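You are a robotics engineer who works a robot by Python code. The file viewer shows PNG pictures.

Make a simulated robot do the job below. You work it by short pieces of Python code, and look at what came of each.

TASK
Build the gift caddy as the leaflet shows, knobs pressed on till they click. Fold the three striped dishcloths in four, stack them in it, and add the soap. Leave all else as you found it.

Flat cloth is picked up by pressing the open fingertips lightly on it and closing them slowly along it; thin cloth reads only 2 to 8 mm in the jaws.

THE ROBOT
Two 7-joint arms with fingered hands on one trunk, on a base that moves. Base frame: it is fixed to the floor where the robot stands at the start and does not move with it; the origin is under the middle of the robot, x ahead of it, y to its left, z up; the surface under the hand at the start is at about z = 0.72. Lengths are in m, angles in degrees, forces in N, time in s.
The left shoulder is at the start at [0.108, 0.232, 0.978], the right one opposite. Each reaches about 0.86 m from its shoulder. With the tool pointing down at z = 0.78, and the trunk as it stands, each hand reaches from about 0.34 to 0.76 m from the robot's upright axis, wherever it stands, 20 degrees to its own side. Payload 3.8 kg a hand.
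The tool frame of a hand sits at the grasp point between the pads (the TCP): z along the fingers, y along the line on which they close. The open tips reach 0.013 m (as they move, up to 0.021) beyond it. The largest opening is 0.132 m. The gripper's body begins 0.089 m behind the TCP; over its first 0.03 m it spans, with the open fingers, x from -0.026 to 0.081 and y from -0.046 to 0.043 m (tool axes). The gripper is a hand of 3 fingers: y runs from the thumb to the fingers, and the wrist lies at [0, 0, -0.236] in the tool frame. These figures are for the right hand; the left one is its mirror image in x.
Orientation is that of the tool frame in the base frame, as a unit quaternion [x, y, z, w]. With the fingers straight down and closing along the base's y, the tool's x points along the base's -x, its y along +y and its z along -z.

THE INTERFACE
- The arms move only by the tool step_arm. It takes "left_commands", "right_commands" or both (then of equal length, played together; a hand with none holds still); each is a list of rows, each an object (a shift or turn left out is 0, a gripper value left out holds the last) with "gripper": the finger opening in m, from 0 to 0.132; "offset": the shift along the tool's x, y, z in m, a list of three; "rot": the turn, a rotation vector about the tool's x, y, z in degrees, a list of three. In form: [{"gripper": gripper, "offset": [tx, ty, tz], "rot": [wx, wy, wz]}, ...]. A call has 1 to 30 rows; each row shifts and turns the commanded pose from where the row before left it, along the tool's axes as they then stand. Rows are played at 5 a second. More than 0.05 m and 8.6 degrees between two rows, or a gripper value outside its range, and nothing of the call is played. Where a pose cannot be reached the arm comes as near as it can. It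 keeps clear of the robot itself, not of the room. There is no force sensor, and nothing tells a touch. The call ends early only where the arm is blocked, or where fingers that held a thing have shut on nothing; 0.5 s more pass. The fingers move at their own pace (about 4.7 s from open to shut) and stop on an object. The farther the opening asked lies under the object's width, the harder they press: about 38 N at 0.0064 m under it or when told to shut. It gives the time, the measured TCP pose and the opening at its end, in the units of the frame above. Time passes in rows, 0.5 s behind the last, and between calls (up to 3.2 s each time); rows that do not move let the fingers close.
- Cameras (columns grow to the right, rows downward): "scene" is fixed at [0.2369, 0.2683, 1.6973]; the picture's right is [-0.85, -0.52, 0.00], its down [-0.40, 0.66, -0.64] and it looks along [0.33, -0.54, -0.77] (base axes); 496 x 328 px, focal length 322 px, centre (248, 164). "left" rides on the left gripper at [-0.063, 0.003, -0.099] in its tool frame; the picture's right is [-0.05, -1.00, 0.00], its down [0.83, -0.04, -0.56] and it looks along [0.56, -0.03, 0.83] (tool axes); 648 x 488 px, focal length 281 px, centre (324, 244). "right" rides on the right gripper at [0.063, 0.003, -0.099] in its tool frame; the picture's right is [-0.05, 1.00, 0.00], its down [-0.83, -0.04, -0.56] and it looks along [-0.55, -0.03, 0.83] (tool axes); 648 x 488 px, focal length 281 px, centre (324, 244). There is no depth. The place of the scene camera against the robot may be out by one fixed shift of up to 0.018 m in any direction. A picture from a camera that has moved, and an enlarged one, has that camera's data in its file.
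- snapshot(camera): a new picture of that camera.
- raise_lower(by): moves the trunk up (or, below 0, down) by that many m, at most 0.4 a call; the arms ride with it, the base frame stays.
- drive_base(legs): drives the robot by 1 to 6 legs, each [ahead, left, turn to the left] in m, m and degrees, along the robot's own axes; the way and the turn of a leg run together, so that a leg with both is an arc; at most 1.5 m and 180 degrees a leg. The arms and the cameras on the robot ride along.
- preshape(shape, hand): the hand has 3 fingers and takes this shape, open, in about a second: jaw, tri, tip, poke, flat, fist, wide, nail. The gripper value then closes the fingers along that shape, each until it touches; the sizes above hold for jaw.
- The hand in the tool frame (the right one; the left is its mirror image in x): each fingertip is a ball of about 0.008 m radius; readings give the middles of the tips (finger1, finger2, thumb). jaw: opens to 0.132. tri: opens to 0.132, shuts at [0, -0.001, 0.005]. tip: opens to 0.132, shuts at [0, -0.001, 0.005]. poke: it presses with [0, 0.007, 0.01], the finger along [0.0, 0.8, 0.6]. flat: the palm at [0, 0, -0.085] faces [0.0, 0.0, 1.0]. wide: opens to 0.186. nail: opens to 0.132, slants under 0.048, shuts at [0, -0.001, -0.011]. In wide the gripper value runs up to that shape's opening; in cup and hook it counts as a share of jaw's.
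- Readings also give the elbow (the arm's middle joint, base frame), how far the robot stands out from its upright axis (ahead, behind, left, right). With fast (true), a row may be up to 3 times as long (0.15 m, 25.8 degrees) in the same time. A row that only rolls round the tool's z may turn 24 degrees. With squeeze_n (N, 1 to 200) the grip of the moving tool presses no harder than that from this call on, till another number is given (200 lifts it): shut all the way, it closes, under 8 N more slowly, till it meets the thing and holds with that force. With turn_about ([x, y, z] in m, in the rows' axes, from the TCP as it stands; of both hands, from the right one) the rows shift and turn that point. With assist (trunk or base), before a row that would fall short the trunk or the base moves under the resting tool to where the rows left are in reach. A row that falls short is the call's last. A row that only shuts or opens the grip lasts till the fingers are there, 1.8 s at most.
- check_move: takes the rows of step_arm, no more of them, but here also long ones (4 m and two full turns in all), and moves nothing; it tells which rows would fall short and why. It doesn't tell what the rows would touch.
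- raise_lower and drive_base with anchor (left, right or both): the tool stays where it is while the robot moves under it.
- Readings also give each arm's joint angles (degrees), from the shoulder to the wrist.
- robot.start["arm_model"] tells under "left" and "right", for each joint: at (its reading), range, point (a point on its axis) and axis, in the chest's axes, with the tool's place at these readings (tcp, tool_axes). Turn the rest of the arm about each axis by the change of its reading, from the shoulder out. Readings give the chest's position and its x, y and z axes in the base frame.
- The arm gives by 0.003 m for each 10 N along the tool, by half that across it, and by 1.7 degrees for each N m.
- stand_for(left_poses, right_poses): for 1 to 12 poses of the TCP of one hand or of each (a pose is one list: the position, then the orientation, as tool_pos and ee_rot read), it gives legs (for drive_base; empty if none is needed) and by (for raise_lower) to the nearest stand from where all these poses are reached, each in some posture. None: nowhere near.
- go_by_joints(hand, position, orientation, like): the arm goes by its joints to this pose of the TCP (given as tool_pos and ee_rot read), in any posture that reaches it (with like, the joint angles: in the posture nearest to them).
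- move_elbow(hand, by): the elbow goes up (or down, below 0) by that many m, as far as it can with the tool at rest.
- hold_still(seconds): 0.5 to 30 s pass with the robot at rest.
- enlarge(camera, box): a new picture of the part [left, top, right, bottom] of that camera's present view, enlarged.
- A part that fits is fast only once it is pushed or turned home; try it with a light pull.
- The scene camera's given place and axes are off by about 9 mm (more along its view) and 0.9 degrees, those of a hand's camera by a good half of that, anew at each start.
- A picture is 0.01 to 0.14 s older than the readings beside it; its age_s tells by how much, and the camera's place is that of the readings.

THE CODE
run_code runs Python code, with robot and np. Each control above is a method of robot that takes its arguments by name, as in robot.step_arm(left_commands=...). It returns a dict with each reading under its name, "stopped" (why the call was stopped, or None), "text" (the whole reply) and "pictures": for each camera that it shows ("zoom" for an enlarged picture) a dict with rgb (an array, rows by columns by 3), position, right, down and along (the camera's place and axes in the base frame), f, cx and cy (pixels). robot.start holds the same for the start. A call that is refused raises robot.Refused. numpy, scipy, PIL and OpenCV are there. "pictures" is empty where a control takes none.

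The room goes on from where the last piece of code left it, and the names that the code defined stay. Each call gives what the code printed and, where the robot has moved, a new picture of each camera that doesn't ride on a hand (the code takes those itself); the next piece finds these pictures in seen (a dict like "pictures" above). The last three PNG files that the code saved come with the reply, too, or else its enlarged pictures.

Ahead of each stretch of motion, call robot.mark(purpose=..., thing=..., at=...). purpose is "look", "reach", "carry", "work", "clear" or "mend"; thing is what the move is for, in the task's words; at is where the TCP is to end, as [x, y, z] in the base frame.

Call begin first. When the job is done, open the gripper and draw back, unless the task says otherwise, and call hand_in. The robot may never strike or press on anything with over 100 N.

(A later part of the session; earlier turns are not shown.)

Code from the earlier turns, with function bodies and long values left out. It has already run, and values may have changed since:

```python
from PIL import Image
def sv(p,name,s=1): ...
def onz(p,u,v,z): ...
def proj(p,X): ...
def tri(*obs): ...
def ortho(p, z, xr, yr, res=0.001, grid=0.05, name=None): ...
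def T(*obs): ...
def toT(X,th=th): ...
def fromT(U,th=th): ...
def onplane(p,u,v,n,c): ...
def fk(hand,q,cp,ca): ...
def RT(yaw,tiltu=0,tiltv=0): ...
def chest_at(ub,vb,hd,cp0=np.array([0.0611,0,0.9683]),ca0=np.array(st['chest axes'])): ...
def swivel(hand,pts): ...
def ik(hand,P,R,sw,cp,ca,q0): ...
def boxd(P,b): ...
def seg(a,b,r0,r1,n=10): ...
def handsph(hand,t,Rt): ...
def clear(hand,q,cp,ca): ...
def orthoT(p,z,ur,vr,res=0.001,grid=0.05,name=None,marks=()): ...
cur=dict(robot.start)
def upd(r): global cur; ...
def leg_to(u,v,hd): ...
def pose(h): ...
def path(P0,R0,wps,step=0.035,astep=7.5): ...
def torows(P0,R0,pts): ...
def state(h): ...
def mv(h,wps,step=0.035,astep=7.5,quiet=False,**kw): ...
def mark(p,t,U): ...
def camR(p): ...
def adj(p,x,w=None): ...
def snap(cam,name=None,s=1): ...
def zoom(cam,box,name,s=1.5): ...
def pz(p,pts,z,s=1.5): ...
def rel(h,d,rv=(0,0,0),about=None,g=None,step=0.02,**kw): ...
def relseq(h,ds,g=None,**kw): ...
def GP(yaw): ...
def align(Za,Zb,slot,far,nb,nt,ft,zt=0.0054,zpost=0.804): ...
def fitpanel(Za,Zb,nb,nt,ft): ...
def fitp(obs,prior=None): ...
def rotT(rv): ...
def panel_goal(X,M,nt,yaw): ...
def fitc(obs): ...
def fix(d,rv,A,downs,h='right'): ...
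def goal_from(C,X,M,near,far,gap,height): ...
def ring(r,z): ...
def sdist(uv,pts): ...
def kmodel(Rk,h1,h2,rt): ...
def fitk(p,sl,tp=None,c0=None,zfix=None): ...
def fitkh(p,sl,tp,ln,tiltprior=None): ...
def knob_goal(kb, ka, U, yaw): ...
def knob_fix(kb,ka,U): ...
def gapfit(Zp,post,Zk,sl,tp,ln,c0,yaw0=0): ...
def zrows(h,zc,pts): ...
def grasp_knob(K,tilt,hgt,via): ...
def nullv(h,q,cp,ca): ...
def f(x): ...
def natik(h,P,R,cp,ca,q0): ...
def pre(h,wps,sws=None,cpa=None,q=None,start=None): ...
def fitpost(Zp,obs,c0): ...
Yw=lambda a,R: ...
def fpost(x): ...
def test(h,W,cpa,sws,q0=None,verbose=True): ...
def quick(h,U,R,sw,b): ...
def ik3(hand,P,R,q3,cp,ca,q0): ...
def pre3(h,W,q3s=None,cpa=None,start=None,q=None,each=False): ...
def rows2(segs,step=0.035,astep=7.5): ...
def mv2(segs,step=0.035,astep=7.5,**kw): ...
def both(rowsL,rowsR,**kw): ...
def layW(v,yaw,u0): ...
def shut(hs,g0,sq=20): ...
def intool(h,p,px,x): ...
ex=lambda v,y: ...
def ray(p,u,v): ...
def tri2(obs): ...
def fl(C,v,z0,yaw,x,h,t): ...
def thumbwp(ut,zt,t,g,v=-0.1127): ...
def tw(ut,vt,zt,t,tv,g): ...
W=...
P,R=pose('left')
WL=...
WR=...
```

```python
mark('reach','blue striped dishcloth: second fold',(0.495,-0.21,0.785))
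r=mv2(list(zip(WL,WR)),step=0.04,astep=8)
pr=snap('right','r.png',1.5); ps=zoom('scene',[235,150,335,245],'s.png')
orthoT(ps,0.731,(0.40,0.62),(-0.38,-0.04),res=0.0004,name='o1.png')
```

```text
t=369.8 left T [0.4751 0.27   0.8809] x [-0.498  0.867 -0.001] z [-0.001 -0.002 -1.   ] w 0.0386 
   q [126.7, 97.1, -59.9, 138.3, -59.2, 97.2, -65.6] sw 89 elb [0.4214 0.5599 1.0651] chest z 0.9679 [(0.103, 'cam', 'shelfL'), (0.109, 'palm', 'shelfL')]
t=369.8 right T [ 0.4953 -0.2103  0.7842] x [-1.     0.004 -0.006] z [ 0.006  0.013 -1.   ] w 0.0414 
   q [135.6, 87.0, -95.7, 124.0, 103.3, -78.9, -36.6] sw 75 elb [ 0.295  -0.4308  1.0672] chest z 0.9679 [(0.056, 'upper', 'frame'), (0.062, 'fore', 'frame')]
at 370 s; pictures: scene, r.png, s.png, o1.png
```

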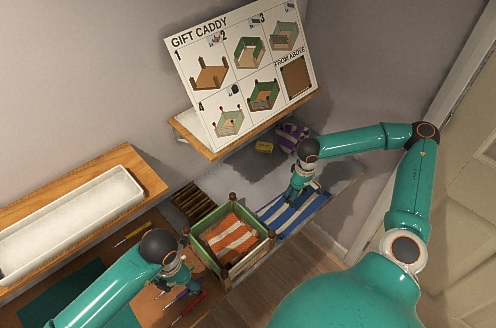

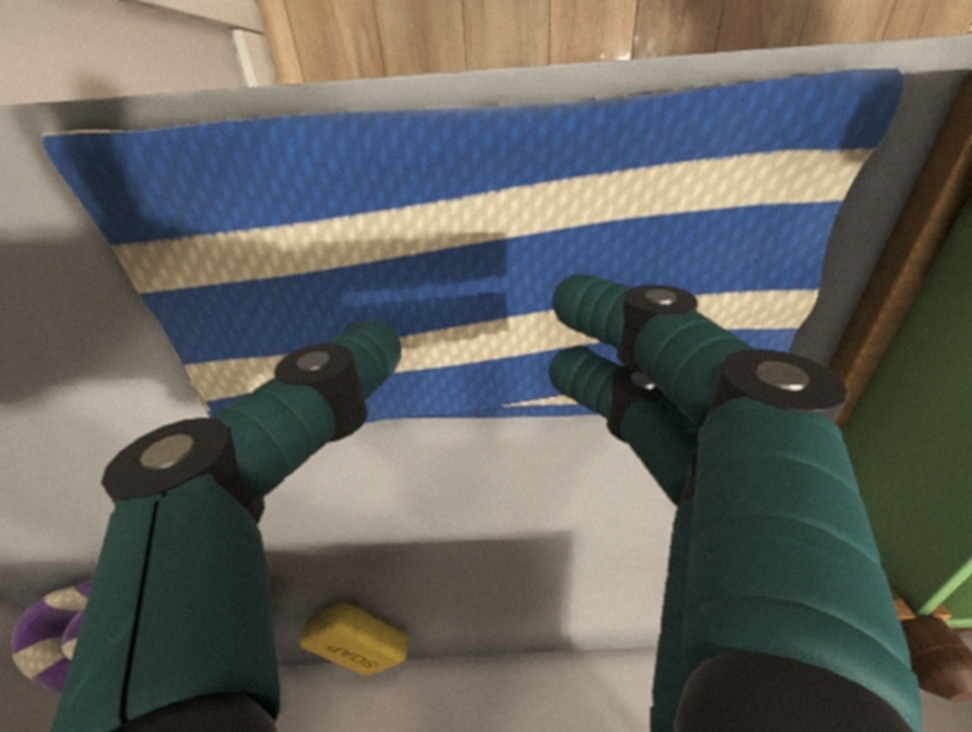

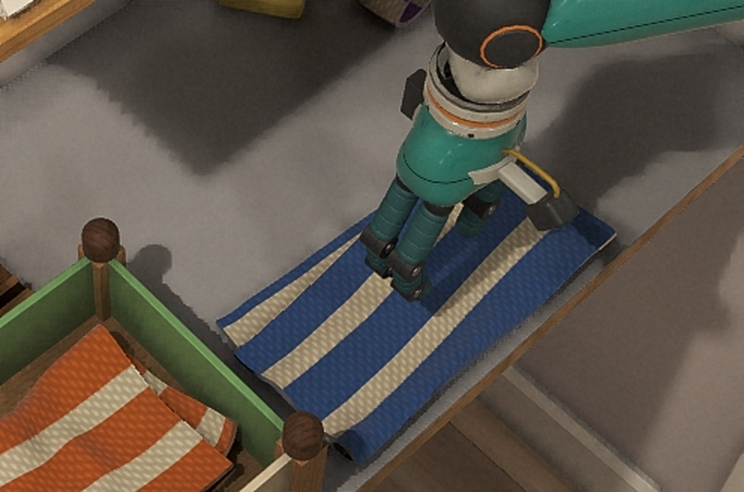

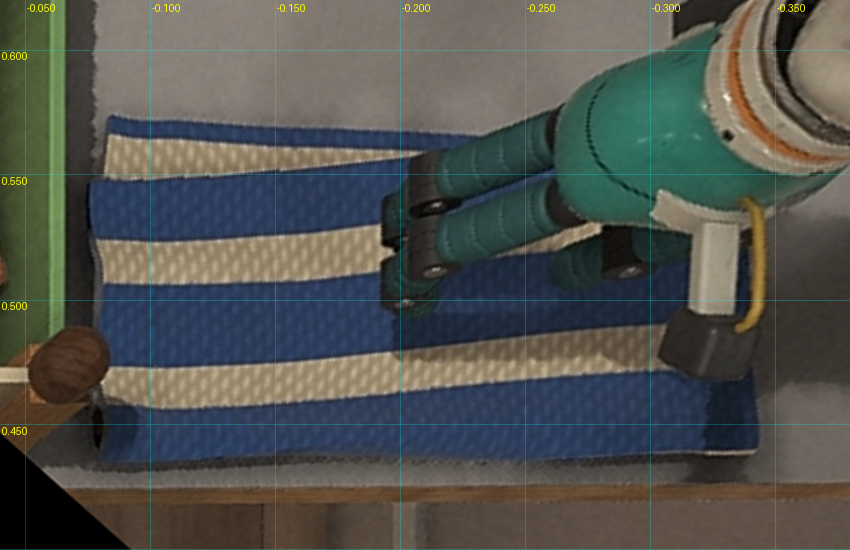

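```python
print(pz(pr,[(45,135),(900,72),(112,245),(872,150),(186,366),(820,290),(208,412),(795,335),(480,108),(480,416)],0.731))
orthoT(pr,0.731,(0.40,0.62),(-0.38,-0.04),res=0.0004,name='o2.png')
```

```text
[[ 0.43604 -0.34482]
 [ 0.43518 -0.07495]
 [ 0.47177 -0.34291]
 [ 0.45685 -0.07393]
 [ 0.52542 -0.33993]
 [ 0.50767 -0.07223]
 [ 0.5514  -0.34131]
 [ 0.5283  -0.07515]
 [ 0.43695 -0.20512]
 [ 0.56346 -0.21356]]
at 370 s; pictures: o2.png
```

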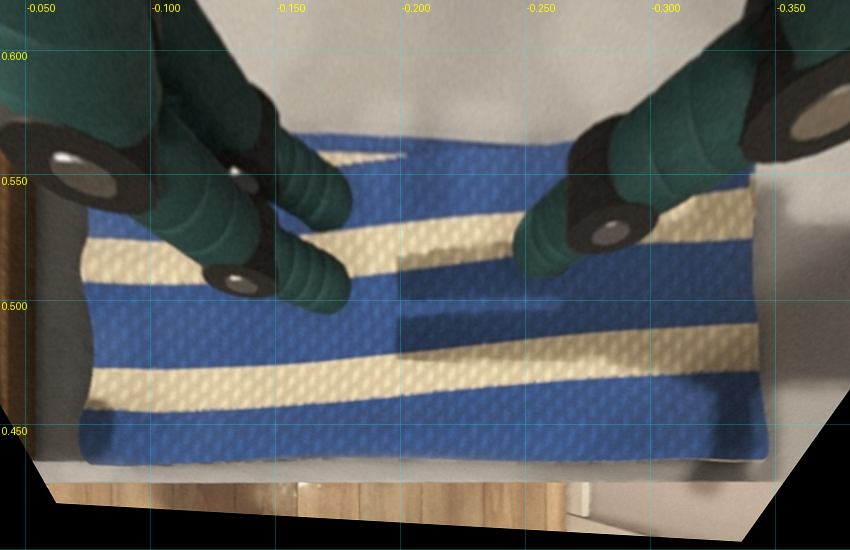

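```python
mark('reach','blue striped dishcloth: second fold',(0.500,-0.209,0.7372))
r=mv('right',[((0.500,-0.209,0.752),RT(180,0,1),0.044),((0.500,-0.209,0.7372),RT(180,0,1),0.044,0.008)],step=0.02)
mark('work','blue striped dishcloth: second fold',(0.500,-0.209,0.7372))
shut(('right',),0.044,25)
pr=snap('right','r.png',1.5); ps=zoom('scene',[235,150,335,245],'s.png')
```

```text
t=371.1 right T [ 0.5    -0.2082  0.74  ] x [-1.     0.004  0.001] z [-0.001  0.018 -1.   ] w 0.0423 
   q [129.9, 84.6, -97.2, 123.4, 98.2, -73.9, -35.6] sw 73 elb [ 0.308  -0.4291  1.051 ] chest z 0.968 [(0.058, 'upper', 'frame'), (0.064, 'fore', 'frame')]
right [ 0.4998 -0.2083  0.7387] w 0.012 [[0.0128, 0.0109, 0.0024], [-0.0123, 0.0117, 0.004], [0.0004, -0.0095, 0.0025]]
at 375 s; pictures: scene, r.png, s.png
```

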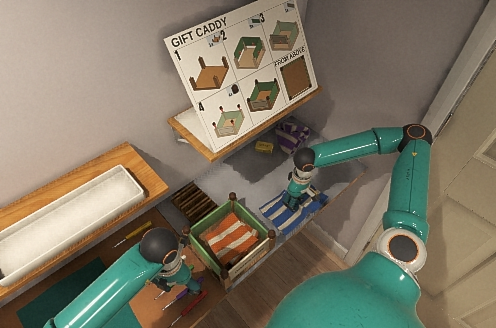

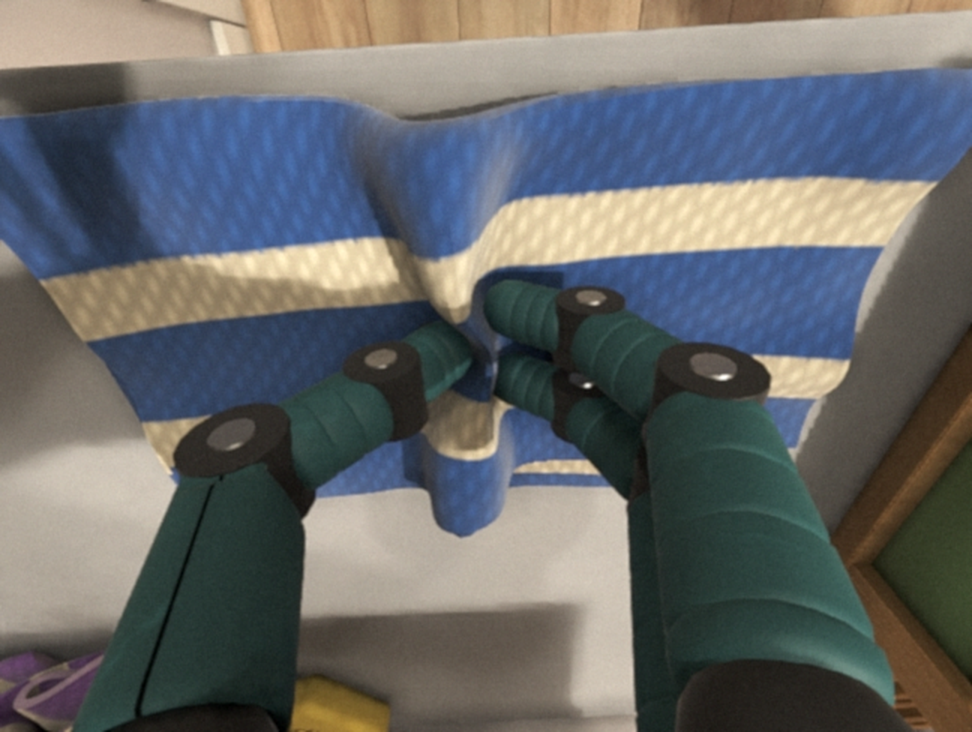

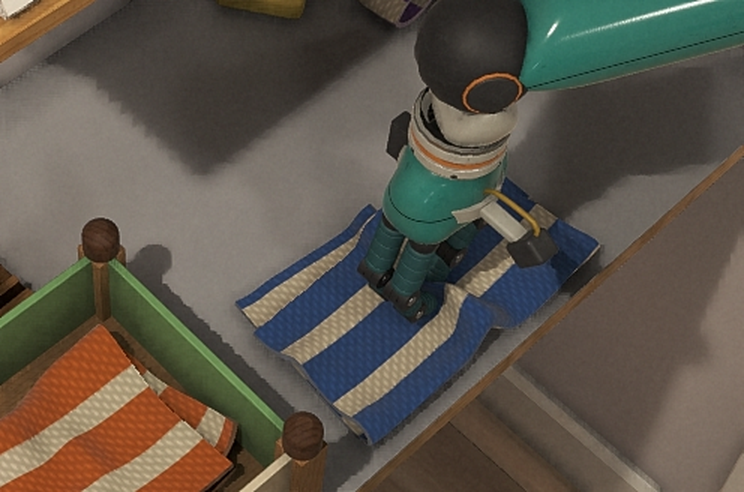

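```python
mark('work','blue striped dishcloth: second fold',(0.52,-0.19,0.888))
r=mv('right',[((0.500,-0.209,0.76),RT(180,0,1),None,0.012),((0.506,-0.207,0.84),RT(180,0,0),None,0.02),((0.52,-0.19,0.888),RT(180,0,0),None,0.02)],step=0.02)
pr=snap('right','r.png',1.5); ps=zoom('scene',[225,135,345,265],'s.png'); pl=snap('left','l.png',1.5)
```

```text
t=377.3 right T [ 0.5206 -0.1898  0.887 ] x [-1.     0.004 -0.002] z [ 0.002  0.002 -1.   ] w 0.0109 
   q [146.1, 81.2, -90.6, 113.0, 114.2, -91.5, -38.2] sw 79 elb [ 0.3148 -0.4063  1.103 ] chest z 0.9678 [(0.064, 'wrist', 'shelfR'), (0.072, 'wrist', 'leaflet')]
at 378 s; pictures: scene, r.png, s.png, l.png
```

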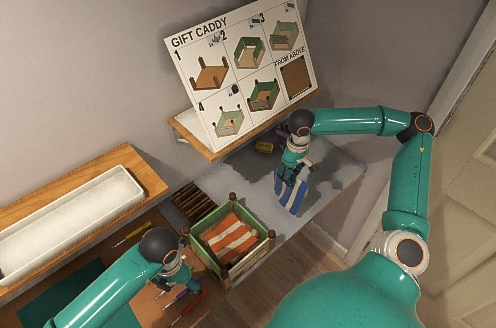

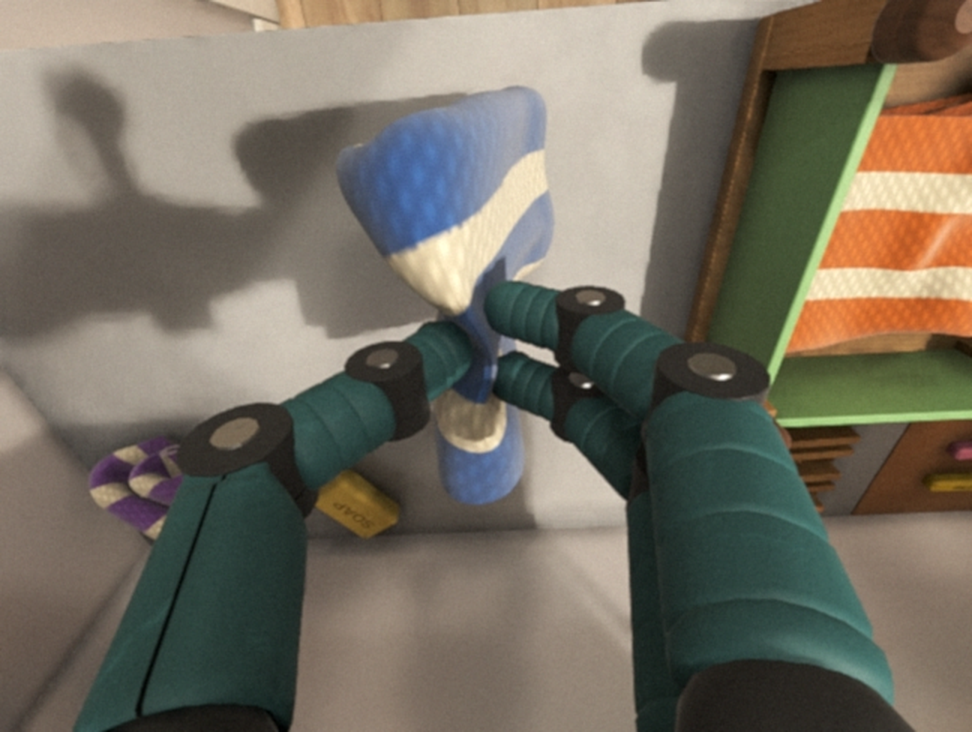

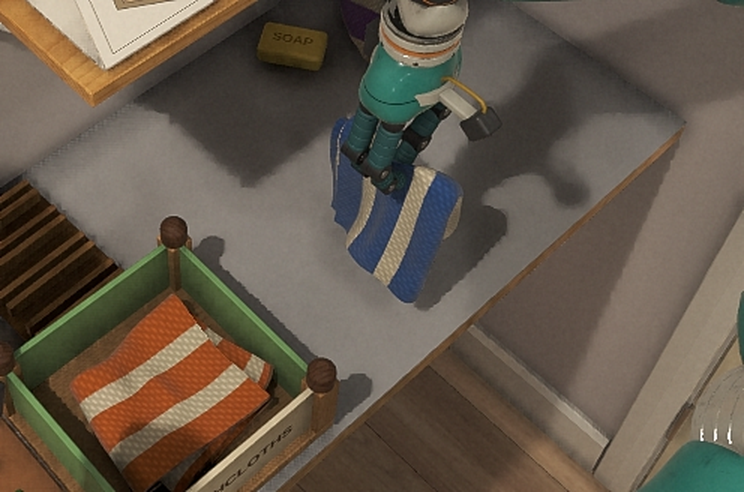

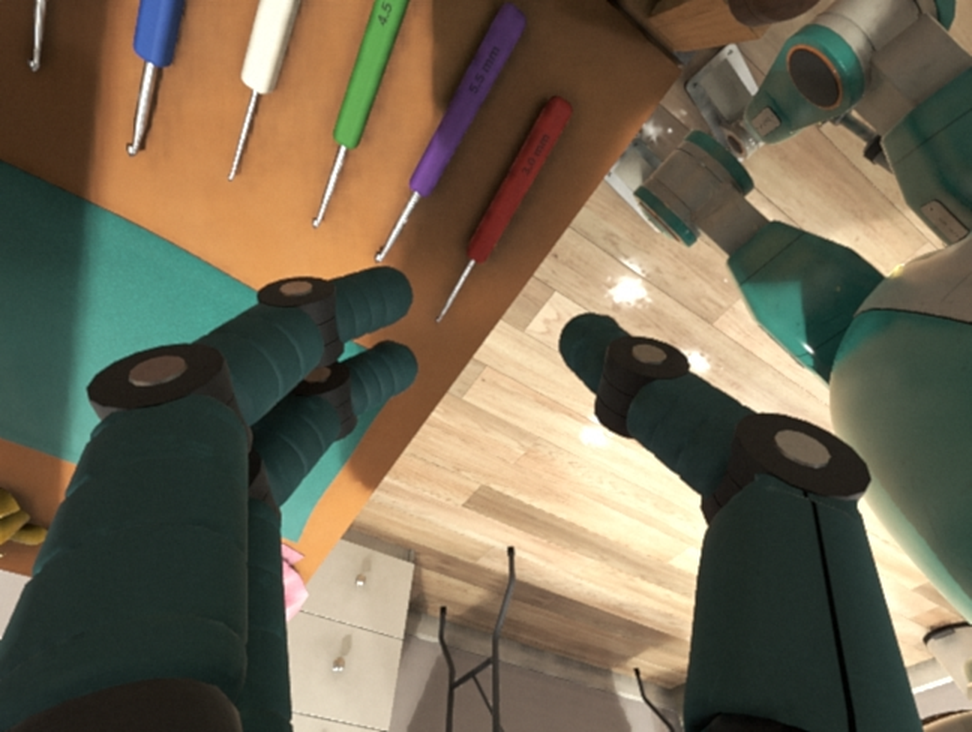

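```python
W=[((0.540,-0.11,0.895),RT(180,0,0),None,0.025),((0.542,-0.075,0.866),RT(180,0,2),None,0.016),((0.542,-0.03,0.853),RT(180,0,6),None,0.016),((0.542,0.015,0.835),RT(180,0,9),None,0.016),((0.542,0.05,0.814),RT(180,0,12),None,0.014),((0.542,0.075,0.798),RT(180,0,13),None,0.012)]
pre3('right',[w[:2] for w in W]+[((0.542,0.097,0.772),RT(180,0,14))],q3s=(-100,-82))
mark('carry','blue striped dishcloth',(0.542,0.097,0.772))
r=mv('right',W)
pr=snap('right','r.png',1.5); ps=zoom('scene',[190,185,285,285],'s.png')
```

```text
right q3 -100 ikerr 0 [(('wrist', 'shelfR'), (0.042, [0.54, -0.08, 0.87])), (('fore', 'shelfR'), (0.048, [0.54, 0.03, 0.82])), (('wrist', 'leaflet'), (0.05, [0.54, -0.08, 0.87]))] end q [ 144   41 -100  104  113  -56  -15]
right q3 -82 ikerr 0 [(('wrist', 'shelfR'), (0.042, [0.54, -0.08, 0.87])), (('fore', 'shelfR'), (0.048, [0.54, 0.03, 0.82])), (('wrist', 'leaflet'), (0.05, [0.54, -0.08, 0.87]))] end q [130  41 -82 104 101 -71 -10]
t=382.6 right T [0.5412 0.0745 0.7972] x [-1.    -0.004  0.003] z [-0.004  0.222 -0.975] w 0.0104 
   q [138.6, 45.4, -89.0, 105.3, 109.0, -67.4, -14.0] sw 73 elb [ 0.4492 -0.259   1.071 ] chest z 0.9675 [(0.043, 'wrist', 'shelfR'), (0.049, 'fore', 'shelfR')]
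at 383 s; pictures: scene, r.png, s.png
```

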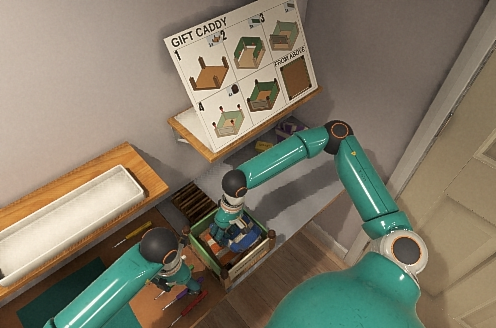

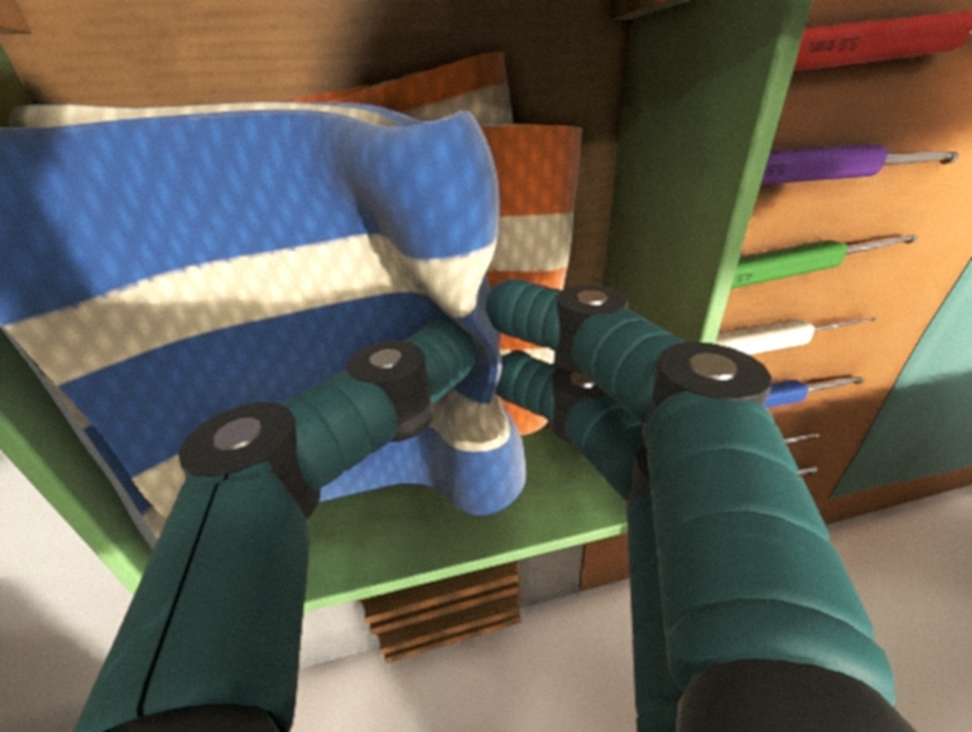

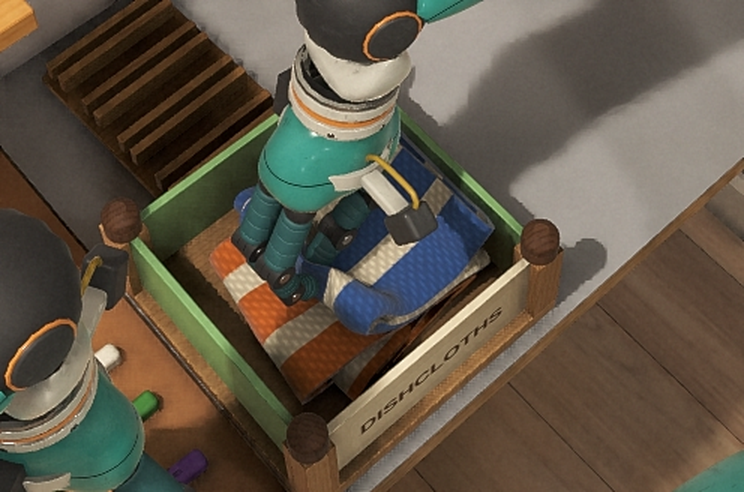

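```python
r=mv('right',[((0.542,0.092,0.786),RT(180,0,14),None,0.008),((0.542,0.098,0.773),RT(180,0,15),None,0.007)])
pr=snap('right','r.png',1.5); ps=zoom('scene',[190,185,285,285],'s.png')
```

```text
t=384.2 right T [0.5424 0.0973 0.775 ] x [-1.     0.003 -0.001] z [ 0.002  0.257 -0.967] w 0.0106 
   q [137.2, 42.0, -90.6, 104.1, 106.6, -63.2, -11.9] sw 72 elb [ 0.4572 -0.2441  1.0598] chest z 0.9675 [(0.05, 'wrist', 'shelfR'), (0.056, 'fore', 'shelfR')]
at 384 s; pictures: scene, r.png, s.png
```

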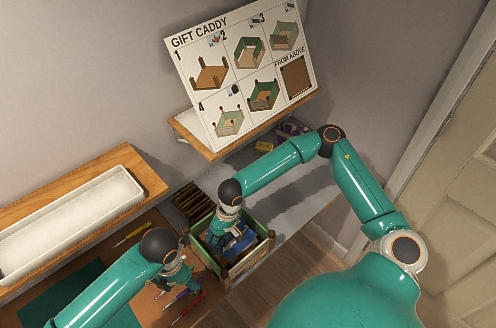

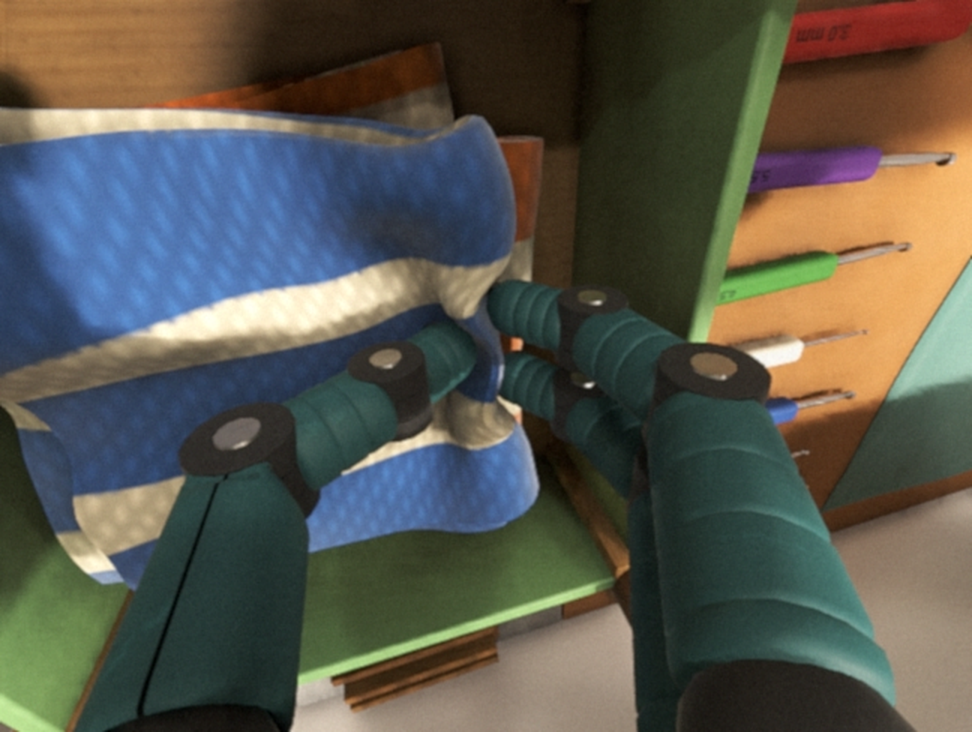

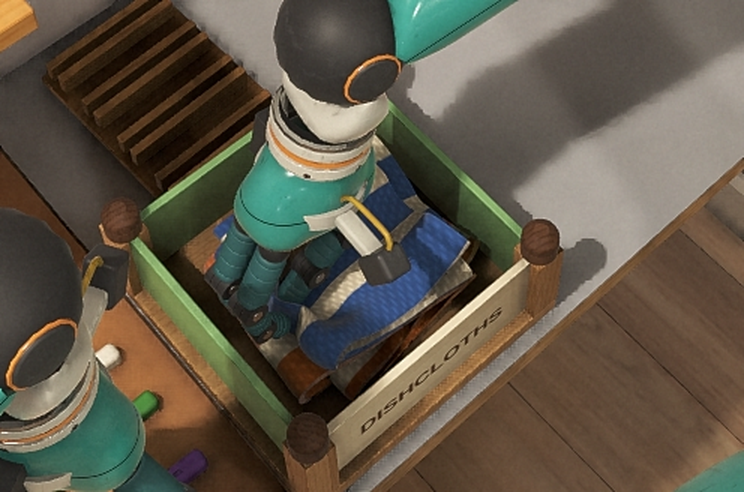

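```python
mark('clear','blue striped dishcloth',(0.53,0.06,0.87))
r=mv('right',[((0.542,0.098,0.774),RT(180,0,15),0.016),((0.542,0.098,0.775),RT(180,0,15),0.022),((0.542,0.099,0.788),RT(180,0,14),0.026,0.007),((0.542,0.102,0.815),RT(180,0,12),0.028,0.014),((0.53,0.07,0.87),RT(180,0,4),0.034,0.025)])
pr=snap('right','r.png',1.5); ps=zoom('scene',[190,185,285,285],'s.png')
```

```text
t=386.5 right T [0.5299 0.0702 0.8684] x [-1.     0.002  0.003] z [-0.002  0.074 -0.997] w 0.0328 
   q [147.9, 42.5, -86.8, 100.5, 116.3, -80.5, -12.8] sw 70 elb [ 0.4381 -0.232   1.1189] chest z 0.9679 [(0.056, 'wrist', 'shelfR'), (0.069, 'wrist', 'leaflet')]
at 386 s; pictures: scene, r.png, s.png
```

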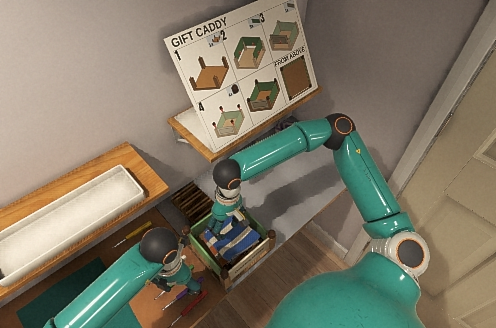

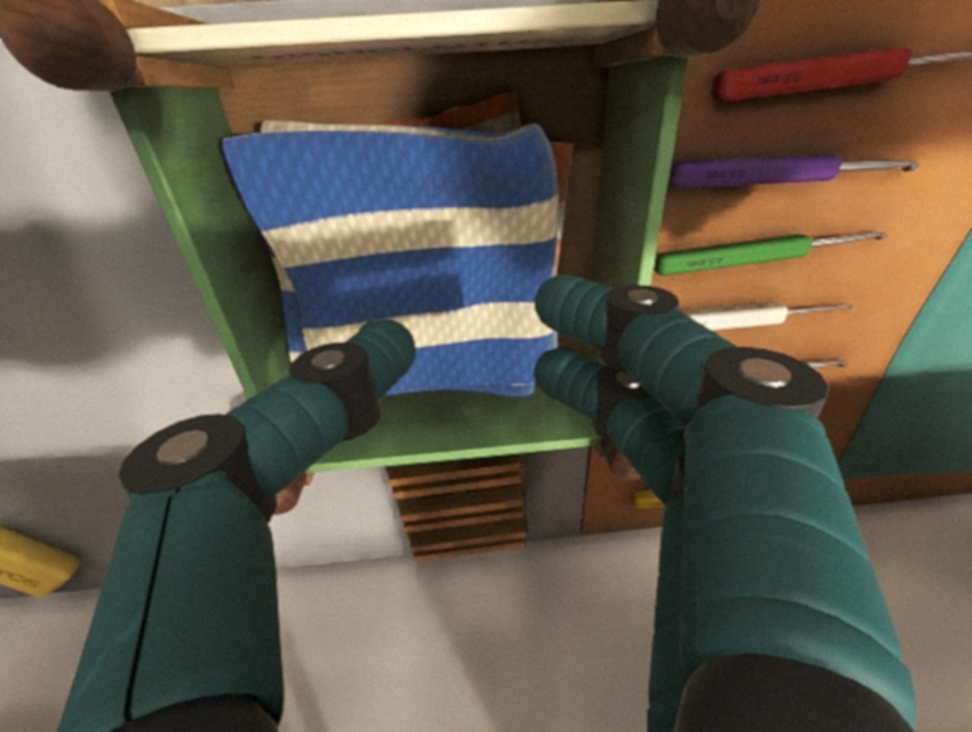

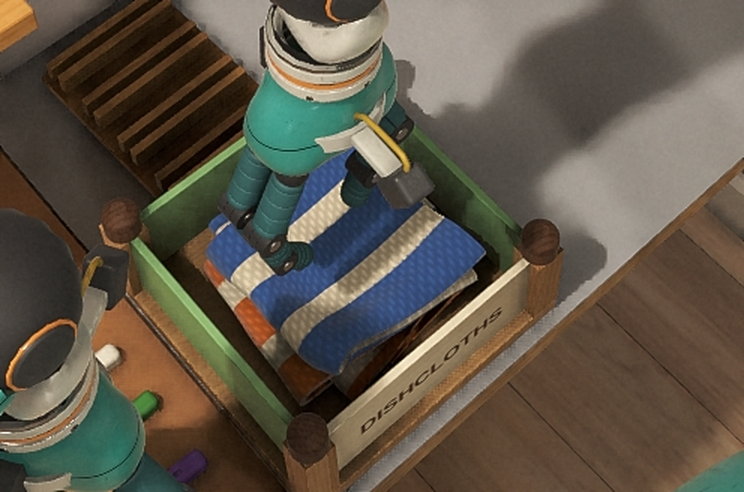

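```python
W=[((0.53,-0.10,0.87),RT(180,5)),((0.56,-0.28,0.84),RT(180,15)),((0.595,-0.39,0.815),RT(180,23))]
pre3('right',W,q3s=(-100,-82),each=True)
W2=W+[((0.65,-0.42,0.79),RT(180,25)),((0.69,-0.43,0.765),RT(180,20)),((0.70,-0.43,0.745),RT(180,12))]
pre3('right',W2,q3s=(-100,-82),each=True)
```

```text
[ 0.53 -0.1   0.87] [ 155   69 -100  117  113  -79  -26] sw 68 (0.069, 'wrist', 'shelfR')
     [ 0.56 -0.28  0.84] [ 144   95 -100  117   98  -75  -49] sw 78 (0.042, 'upper', 'frame')
     [ 0.595 -0.39   0.815] [ 135  102 -100  106   95  -62  -68] sw 77 (0.031, 'upper', 'frame')
right q3 -100 ikerr 0 [(('upper', 'frame'), (0.031, [0.6, -0.39, 0.82])), (('fore', 'frame'), (0.037, [0.6, -0.39, 0.82])), (('upper', 'wallR'), (0.046, [0.6, -0.39, 0.82]))] end q [ 135  102 -100  106   95  -62  -68]
     [ 0.53 -0.1   0.87] [141  69 -82 117 108 -88 -22] sw 79 (0.069, 'wrist', 'shelfR')
     [ 0.56 -0.28  0.84] [129  95 -82 117  97 -79 -49] sw 82 (0.036, 'upper', 'frame')
     [ 0.595 -0.39   0.815] [119 103 -82 106  95 -65 -68] sw 80 (0.028, 'upper', 'frame')
right q3 -82 ikerr 0 [(('upper', 'frame'), (0.028, [0.58, -0.35, 0.82])), (('fore', 'frame'), (0.034, [0.58, -0.35, 0.82])), (('upper', 'wallR'), (0.043, [0.6, -0.39, 0.82]))] end q [119 103 -82 106  95 -65 -68]
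     [ 0.53 -0.1   0.87] [ 155   69 -100  117  113  -79  -26] sw 68 (0.069, 'wrist', 'shelfR')
     [ 0.56 -0.28  0.84] [ 144   95 -100  117   98  -75  -49] sw 78 (0.042, 'upper', 'frame')
     [ 0.595 -0.39   0.815] [ 135  102 -100  106   95  -62  -68] sw 77 (0.031, 'upper', 'frame')
     [ 0.65 -0.42  0.79] [ 129   95 -100   92   98  -56  -76] sw 73 (0.035, 'upper', 'frame')
     [ 0.69  -0.43   0.765] [ 126   83 -100   75  105  -59  -84] sw 70 (0.017, 'wrist', 'shelfR')
     [ 0.7   -0.43   0.745] [ 124   74 -100   61  109  -67  -90] sw 68 (0.025, 'fore', 'shelfR')
right q3 -100 ikerr 0 [(('wrist', 'shelfR'), (0.017, [0.69, -0.43, 0.76])), (('fore', 'shelfR'), (0.022, [0.69, -0.43, 0.76])), (('upper', 'frame'), (0.03, [0.62, -0.4, 0.8]))] end q [ 124   74 -100   61  109  -67  -90]
     [ 0.53 -0.1   0.87] [141  69 -82 117 108 -88 -22] sw 79 (0.069, 'wrist', 'shelfR')
     [ 0.56 -0.28  0.84] [129  95 -82 117  97 -79 -49] sw 82 (0.036, 'upper', 'frame')
     [ 0.595 -0.39   0.815] [119 103 -82 106  95 -65 -68] sw 80 (0.028, 'upper', 'frame')
     [ 0.65 -0.42  0.79] [115  95 -82  92  95 -60 -75] sw 78 (0.03, 'upper', 'frame')
     [ 0.69  -0.43   0.765] [114  84 -82  75  98 -65 -83] sw 78 (0.017, 'wrist', 'shelfR')
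     [ 0.7   -0.43   0.745] [115  75 -82  61  99 -73 -88] sw 79 (0.026, 'wrist', 'shelfR')
right q3 -82 ikerr 0 [(('wrist', 'shelfR'), (0.017, [0.69, -0.43, 0.76])), (('fore', 'shelfR'), (0.022, [0.69, -0.43, 0.76])), (('upper', 'frame'), (0.026, [0.62, -0.4, 0.8]))] end q [115  75 -82  61  99 -73 -88]
at 386 s; pictures: none, as the robot has not moved
```

```python
mark('reach','purple striped dishcloth',(0.595,-0.385,0.815))
r=mv('right',[((0.53,-0.10,0.87),RT(180,5),0.036),((0.56,-0.28,0.84),RT(180,15),0.036),((0.595,-0.385,0.815),RT(180,22),0.036)],step=0.04)
pr=snap('right','r.png',1.5); ps=zoom('scene',[262,108,322,162],'s.png'); pc=zoom('scene',[190,185,285,285],'c.png')
```

```text
t=389.6 right T [ 0.596  -0.3849  0.8156] x [-0.926 -0.003 -0.379] z [ 0.379 -0.001 -0.926] w 0.0344 
   q [129.2, 101.7, -93.1, 105.6, 95.1, -64.3, -67.7] sw 78 elb [ 0.218  -0.4604  1.0531] chest z 0.968 [(0.03, 'upper', 'frame'), (0.036, 'fore', 'frame')]
at 390 s; pictures: scene, r.png, s.png, c.png
```

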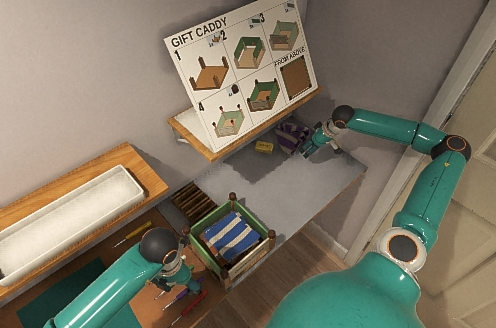

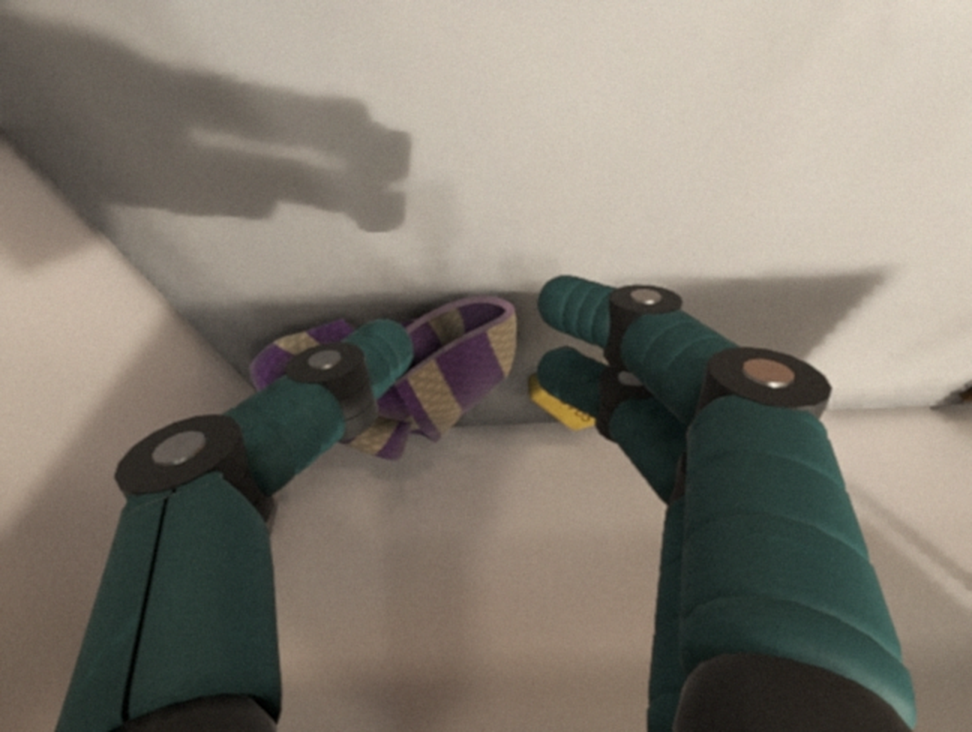

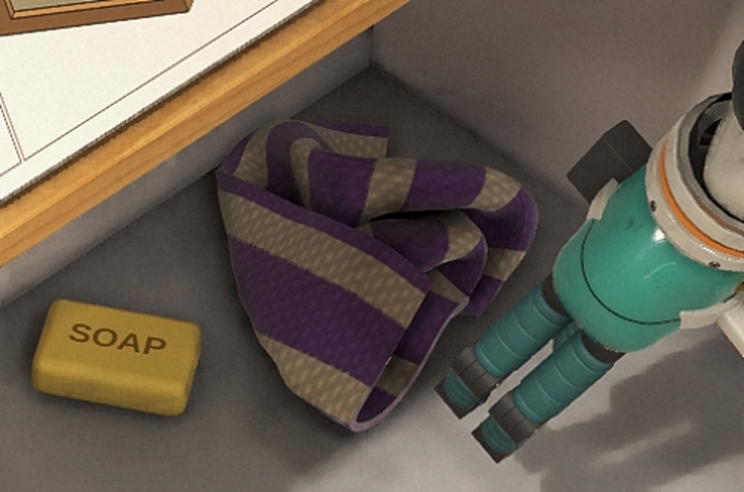

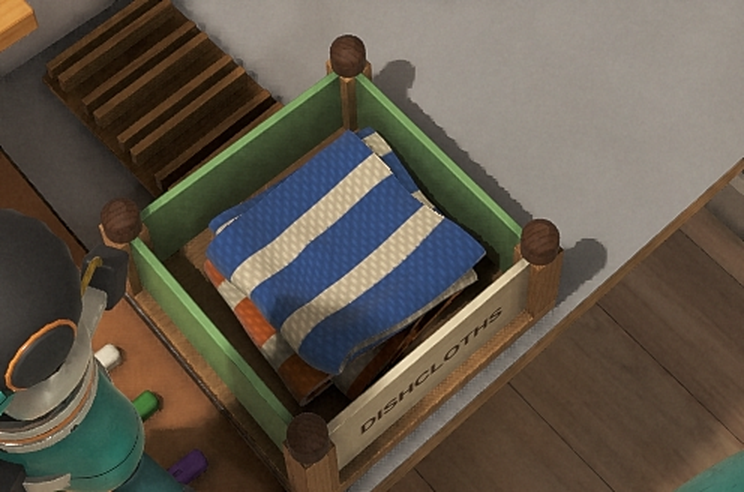

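```python
a=zoom('right',[150,170,370,330],'a.png',1.5)
def bright(p,name,g=0.6,s=1.5):
    im=(255*(p['rgb']/255.)**g).astype(np.uint8); I=Image.fromarray(im); I=I.resize((int(I.width*s),int(I.height*s)),Image.BICUBIC); I.save(name)
bright(a,'a.png',0.7); bright(ps,'s.png',0.6)
```

```text
at 390 s; pictures: a.png, s.png
```

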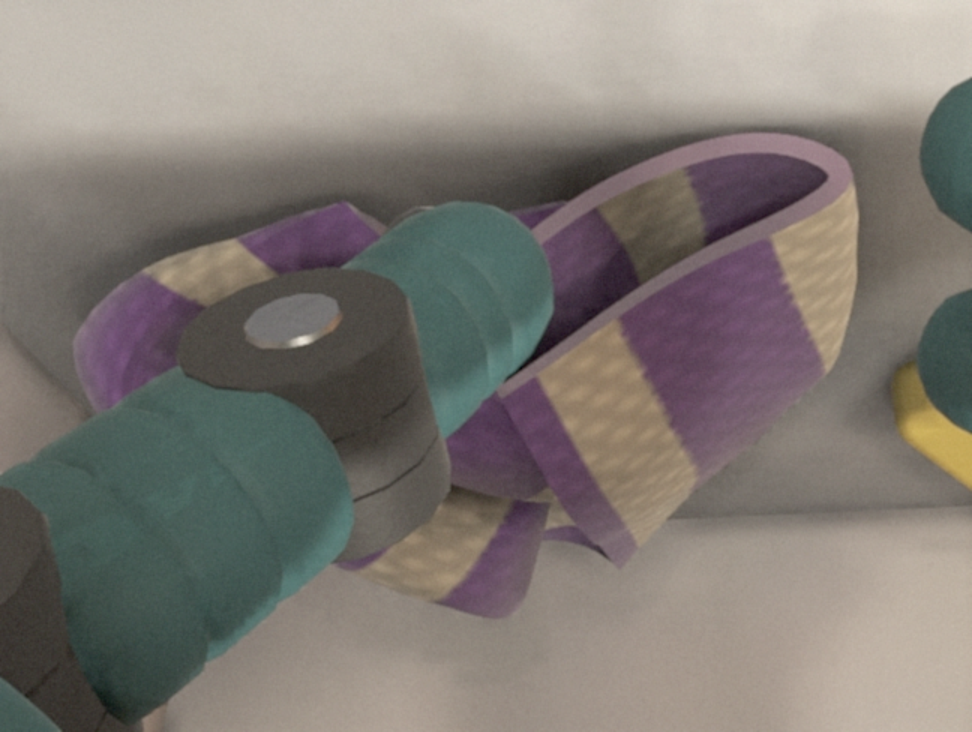

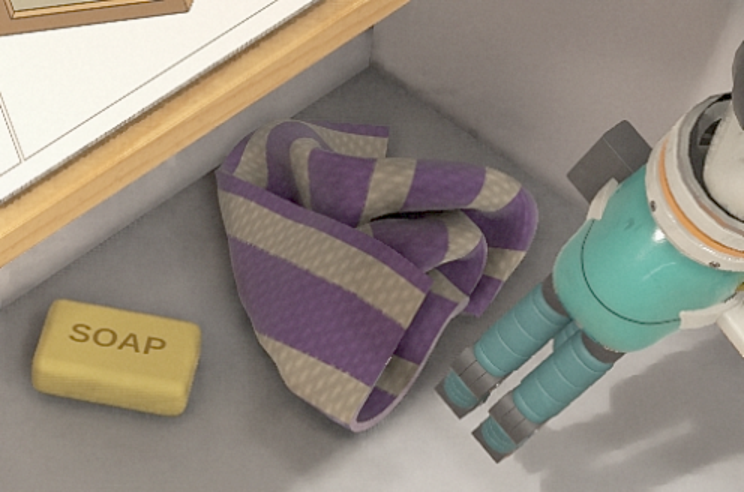

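```python
for n,p1,p2 in [('corner',(498,393),(431,282)),('white1 end',(622,320),(407,328)),('white2 start',(773,237),(369,388)),('loop tip',(850,170),(355,428)),('far border',(622,567),(217,168)),('w1 far',(695,485),(227,233)),('w2 far',(828,372),(257,333)),('inner white a',(685,168),(397,357)),('lower edge white',(598,207),(418,365))]:
    print(n,tri2([(a,p1),(ps,p2)]))
orthoT(ps,0.745,(0.62,0.84),(-0.56,-0.27),res=0.0003,name='o1.png')
```

```text
corner (array([ 0.6968, -0.4372,  0.7608]), [0.0004, 0.0004])
white1 end (array([ 0.6883, -0.4133,  0.7525]), [0.0017, 0.0017])
white2 start (array([ 0.6816, -0.384 ,  0.7397]), [0.0018, 0.0018])
loop tip (array([ 0.6742, -0.3689,  0.7305]), [0.0018, 0.0018])
far border (array([ 0.8271, -0.4335,  0.7396]), [0.0015, 0.0015])
w1 far (array([ 0.7972, -0.4107,  0.7314]), [0.003, 0.003])
w2 far (array([ 0.7411, -0.3742,  0.7333]), [0.0029, 0.0029])
inner white a (array([ 0.6821, -0.4046,  0.7315]), [0.0108, 0.0108])
lower edge white (array([ 0.6821, -0.418 ,  0.7298]), [0.0018, 0.0018])
at 390 s; pictures: o1.png
```

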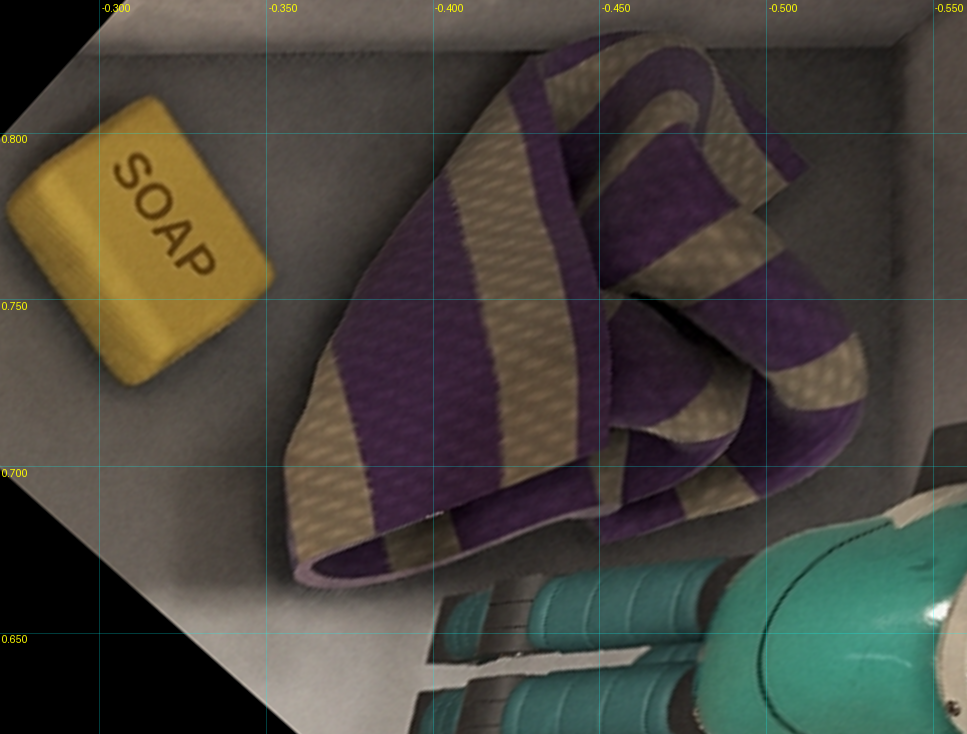

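```python
print([(j['range']) for j in robot.start['arm_model']['right']['joints']] if 'joints' in robot.start['arm_model']['right'] else robot.start['arm_model']['right'])
def twr(ut,vt,zt,yaw,t,tv,g):
    R=RT(yaw,t,tv); off=R@np.array([0,-(g/2+0.009),0.004])
    return (tuple(toT(fromT((ut,vt,zt))-off)),R,g)
for t in (30,38):
    W=[((0.615,-0.40,0.80),RT(140,28)),twr(0.635,-0.418,0.765,105,t,0,0.04)[:2],twr(0.665,-0.42,0.742,100,t,0,0.04)[:2],twr(0.705,-0.424,0.742,100,t,0,0.04)[:2]]
    pre3('right',W,q3s=(-100,-82),each=True)
```

```text
{'at': [149.29, 104.4, -80.35, 134.3, 123.77, -101.01, -25.61], 'range': [[-66.0, 170.0], [-23.0, 147.0], [-147.0, 147.0], [2.0, 144.0], [-164.0, 164.0], [-115.0, 115.0], [-172.0, 172.0]], 'point': [[0.02, -0.1739, 0.0], [0.0304, -0.2317, 0.0362], [0.0328, -0.3228, 0.0686], [0.049, -0.5259, 0.1702], [0.0798, -0.4546, 0.2328], [0.1282, -0.275, 0.3124], [0.1595, -0.2752, 0.2672]], 'axis': [[0.0, -0.9553, 0.2955], [0.8598, -0.1509, -0.4878], [0.0248, -0.9419, 0.3351], [-0.9332, 0.0984, 0.3457], [0.2393, 0.8877, 0.3933], [0.7417, -0.4286, 0.516], [0.5694, -0.0045, -0.8221]], 'slides': [False, False, False, False, False, False, False], 'tcp': [0.2627, -0.276, 0.1181], 'tool_axes': [[-0.8221, -0.0041, -0.5693], [-0.0008, 1.0, -0.006], [0.5694, -0.0045, -0.8221]]}
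     [ 0.615 -0.4    0.8  ] [ 131  102 -100  105   92  -54  -28] sw 75 (0.03, 'upper', 'frame')
     [ 0.657 -0.41   0.782] [ 127   96 -100   96   94  -49    4] sw 72 (0.032, 'upper', 'frame')
     [ 0.688 -0.415  0.76 ] [ 124   90 -100   88   96  -46    6] sw 69 (0.041, 'upper', 'frame')
     [ 0.728 -0.419  0.76 ] [ 124   83 -100   77  101  -46    0] sw 69 (0.039, 'wrist', 'shelfR')
right q3 -100 ikerr 0 [(('upper', 'frame'), (0.029, [0.63, -0.4, 0.79])), (('fore', 'frame'), (0.035, [0.63, -0.4, 0.79])), (('wrist', 'shelfR'), (0.039, [0.73, -0.42, 0.76]))] end q [ 124   83 -100   77  101  -46    0]
     [ 0.615 -0.4    0.8  ] [115 102 -82 105  92 -56 -28] sw 77 (0.027, 'upper', 'frame')
     [ 0.657 -0.41   0.782] [112  96 -82  96  91 -52   4] sw 77 (0.028, 'upper', 'frame')
     [ 0.688 -0.415  0.76 ] [110  90 -82  88  91 -51   6] sw 76 (0.035, 'upper', 'frame')
     [ 0.728 -0.419  0.76 ] [112  83 -82  77  94 -52   1] sw 77 (0.039, 'wrist', 'shelfR')
right q3 -82 ikerr 0 [(('upper', 'frame'), (0.025, [0.63, -0.4, 0.79])), (('fore', 'frame'), (0.031, [0.63, -0.4, 0.79])), (('wrist', 'shelfR'), (0.039, [0.73, -0.42, 0.76]))] end q [112  83 -82  77  94 -52   1]
     [ 0.615 -0.4    0.8  ] [ 131  102 -100  105   92  -54  -28] sw 75 (0.03, 'upper', 'frame')
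     [ 0.655 -0.41   0.785] [ 125  101 -100  102   86  -39   10] sw 71 (0.027, 'upper', 'frame')
     [ 0.685 -0.415  0.763] [ 122   95 -100   95   87  -36   13] sw 69 (0.032, 'upper', 'frame')
     [ 0.725 -0.419  0.763] [ 122   88 -100   85   93  -36    7] sw 68 (0.045, 'upper', 'frame')
right q3 -100 ikerr 0 [(('upper', 'frame'), (0.027, [0.65, -0.41, 0.79])), (('fore', 'frame'), (0.033, [0.65, -0.41, 0.79])), (('upper', 'wallR'), (0.045, [0.62, -0.4, 0.8]))] end q [ 122   88 -100   85   93  -36    7]
     [ 0.615 -0.4    0.8  ] [115 102 -82 105  92 -56 -28] sw 77 (0.027, 'upper', 'frame')
     [ 0.655 -0.41   0.785] [109 101 -82 102  85 -42   9] sw 74 (0.024, 'upper', 'frame')
     [ 0.685 -0.415  0.763] [107  95 -82  95  85 -40  12] sw 74 (0.027, 'upper', 'frame')
     [ 0.725 -0.419  0.763] [109  88 -82  85  88 -41   7] sw 75 (0.038, 'upper', 'frame')
right q3 -82 ikerr 0 [(('upper', 'frame'), (0.024, [0.65, -0.41, 0.79])), (('fore', 'frame'), (0.03, [0.65, -0.41, 0.79])), (('upper', 'wallR'), (0.042, [0.63, -0.4, 0.8]))] end q [109  88 -82  85  88 -41   7]
at 390 s; pictures: none, as the robot has not moved
```

```python
W=[((0.615,-0.395,0.803),RT(145,28,-3),0.042),twr(0.628,-0.424,0.762,112,33,-7,0.046),twr(0.660,-0.428,0.7435,105,34,-8,0.046)+(0.015,)]
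pre3('right',[w[:2] for w in W],q3s=(-100,-85))
mark('reach','purple striped dishcloth',twr(0.704,-0.42,0.7425,105,34,-8,0.046)[0])
r=mv('right',W,step=0.02,astep=8)
pr=snap('right','r.png',1.5); ps=zoom('scene',[262,108,322,162],'s.png'); bright(ps,'s.png'); bright(pr,'r.png',0.75)
P,R=pose('right'); print([toT(P+R@np.array(t)).round(4) for t in cur['right_fingertips']])
```

```text
right q3 -100 ikerr 0 [(('upper', 'frame'), (0.028, [0.64, -0.4, 0.79])), (('fore', 'frame'), (0.034, [0.64, -0.4, 0.79])), (('upper', 'wallR'), (0.046, [0.62, -0.4, 0.8]))] end q [ 124   92 -100   96   78  -45   13]
right q3 -85 ikerr 0 [(('upper', 'frame'), (0.025, [0.64, -0.4, 0.79])), (('fore', 'frame'), (0.031, [0.64, -0.4, 0.79])), (('upper', 'wallR'), (0.044, [0.6, -0.39, 0.81]))] end q [112  92 -85  96  76 -48  12]
t=392.5 right T [ 0.6842 -0.4167  0.7623] x [-0.214  0.937 -0.276] z [ 0.558 -0.115 -0.822] w 0.044 
   q [124.5, 91.9, -101.0, 96.0, 78.6, -44.4, 13.1] sw 69 elb [ 0.2702 -0.4493  1.037 ] chest z 0.9674 [(0.037, 'upper', 'frame'), (0.043, 'fore', 'frame')]
[array([ 0.7086, -0.3954,  0.7705]), array([ 0.7149, -0.4182,  0.7762]), array([ 0.6615, -0.4285,  0.7425])]
at 393 s; pictures: scene, s.png, r.png
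```

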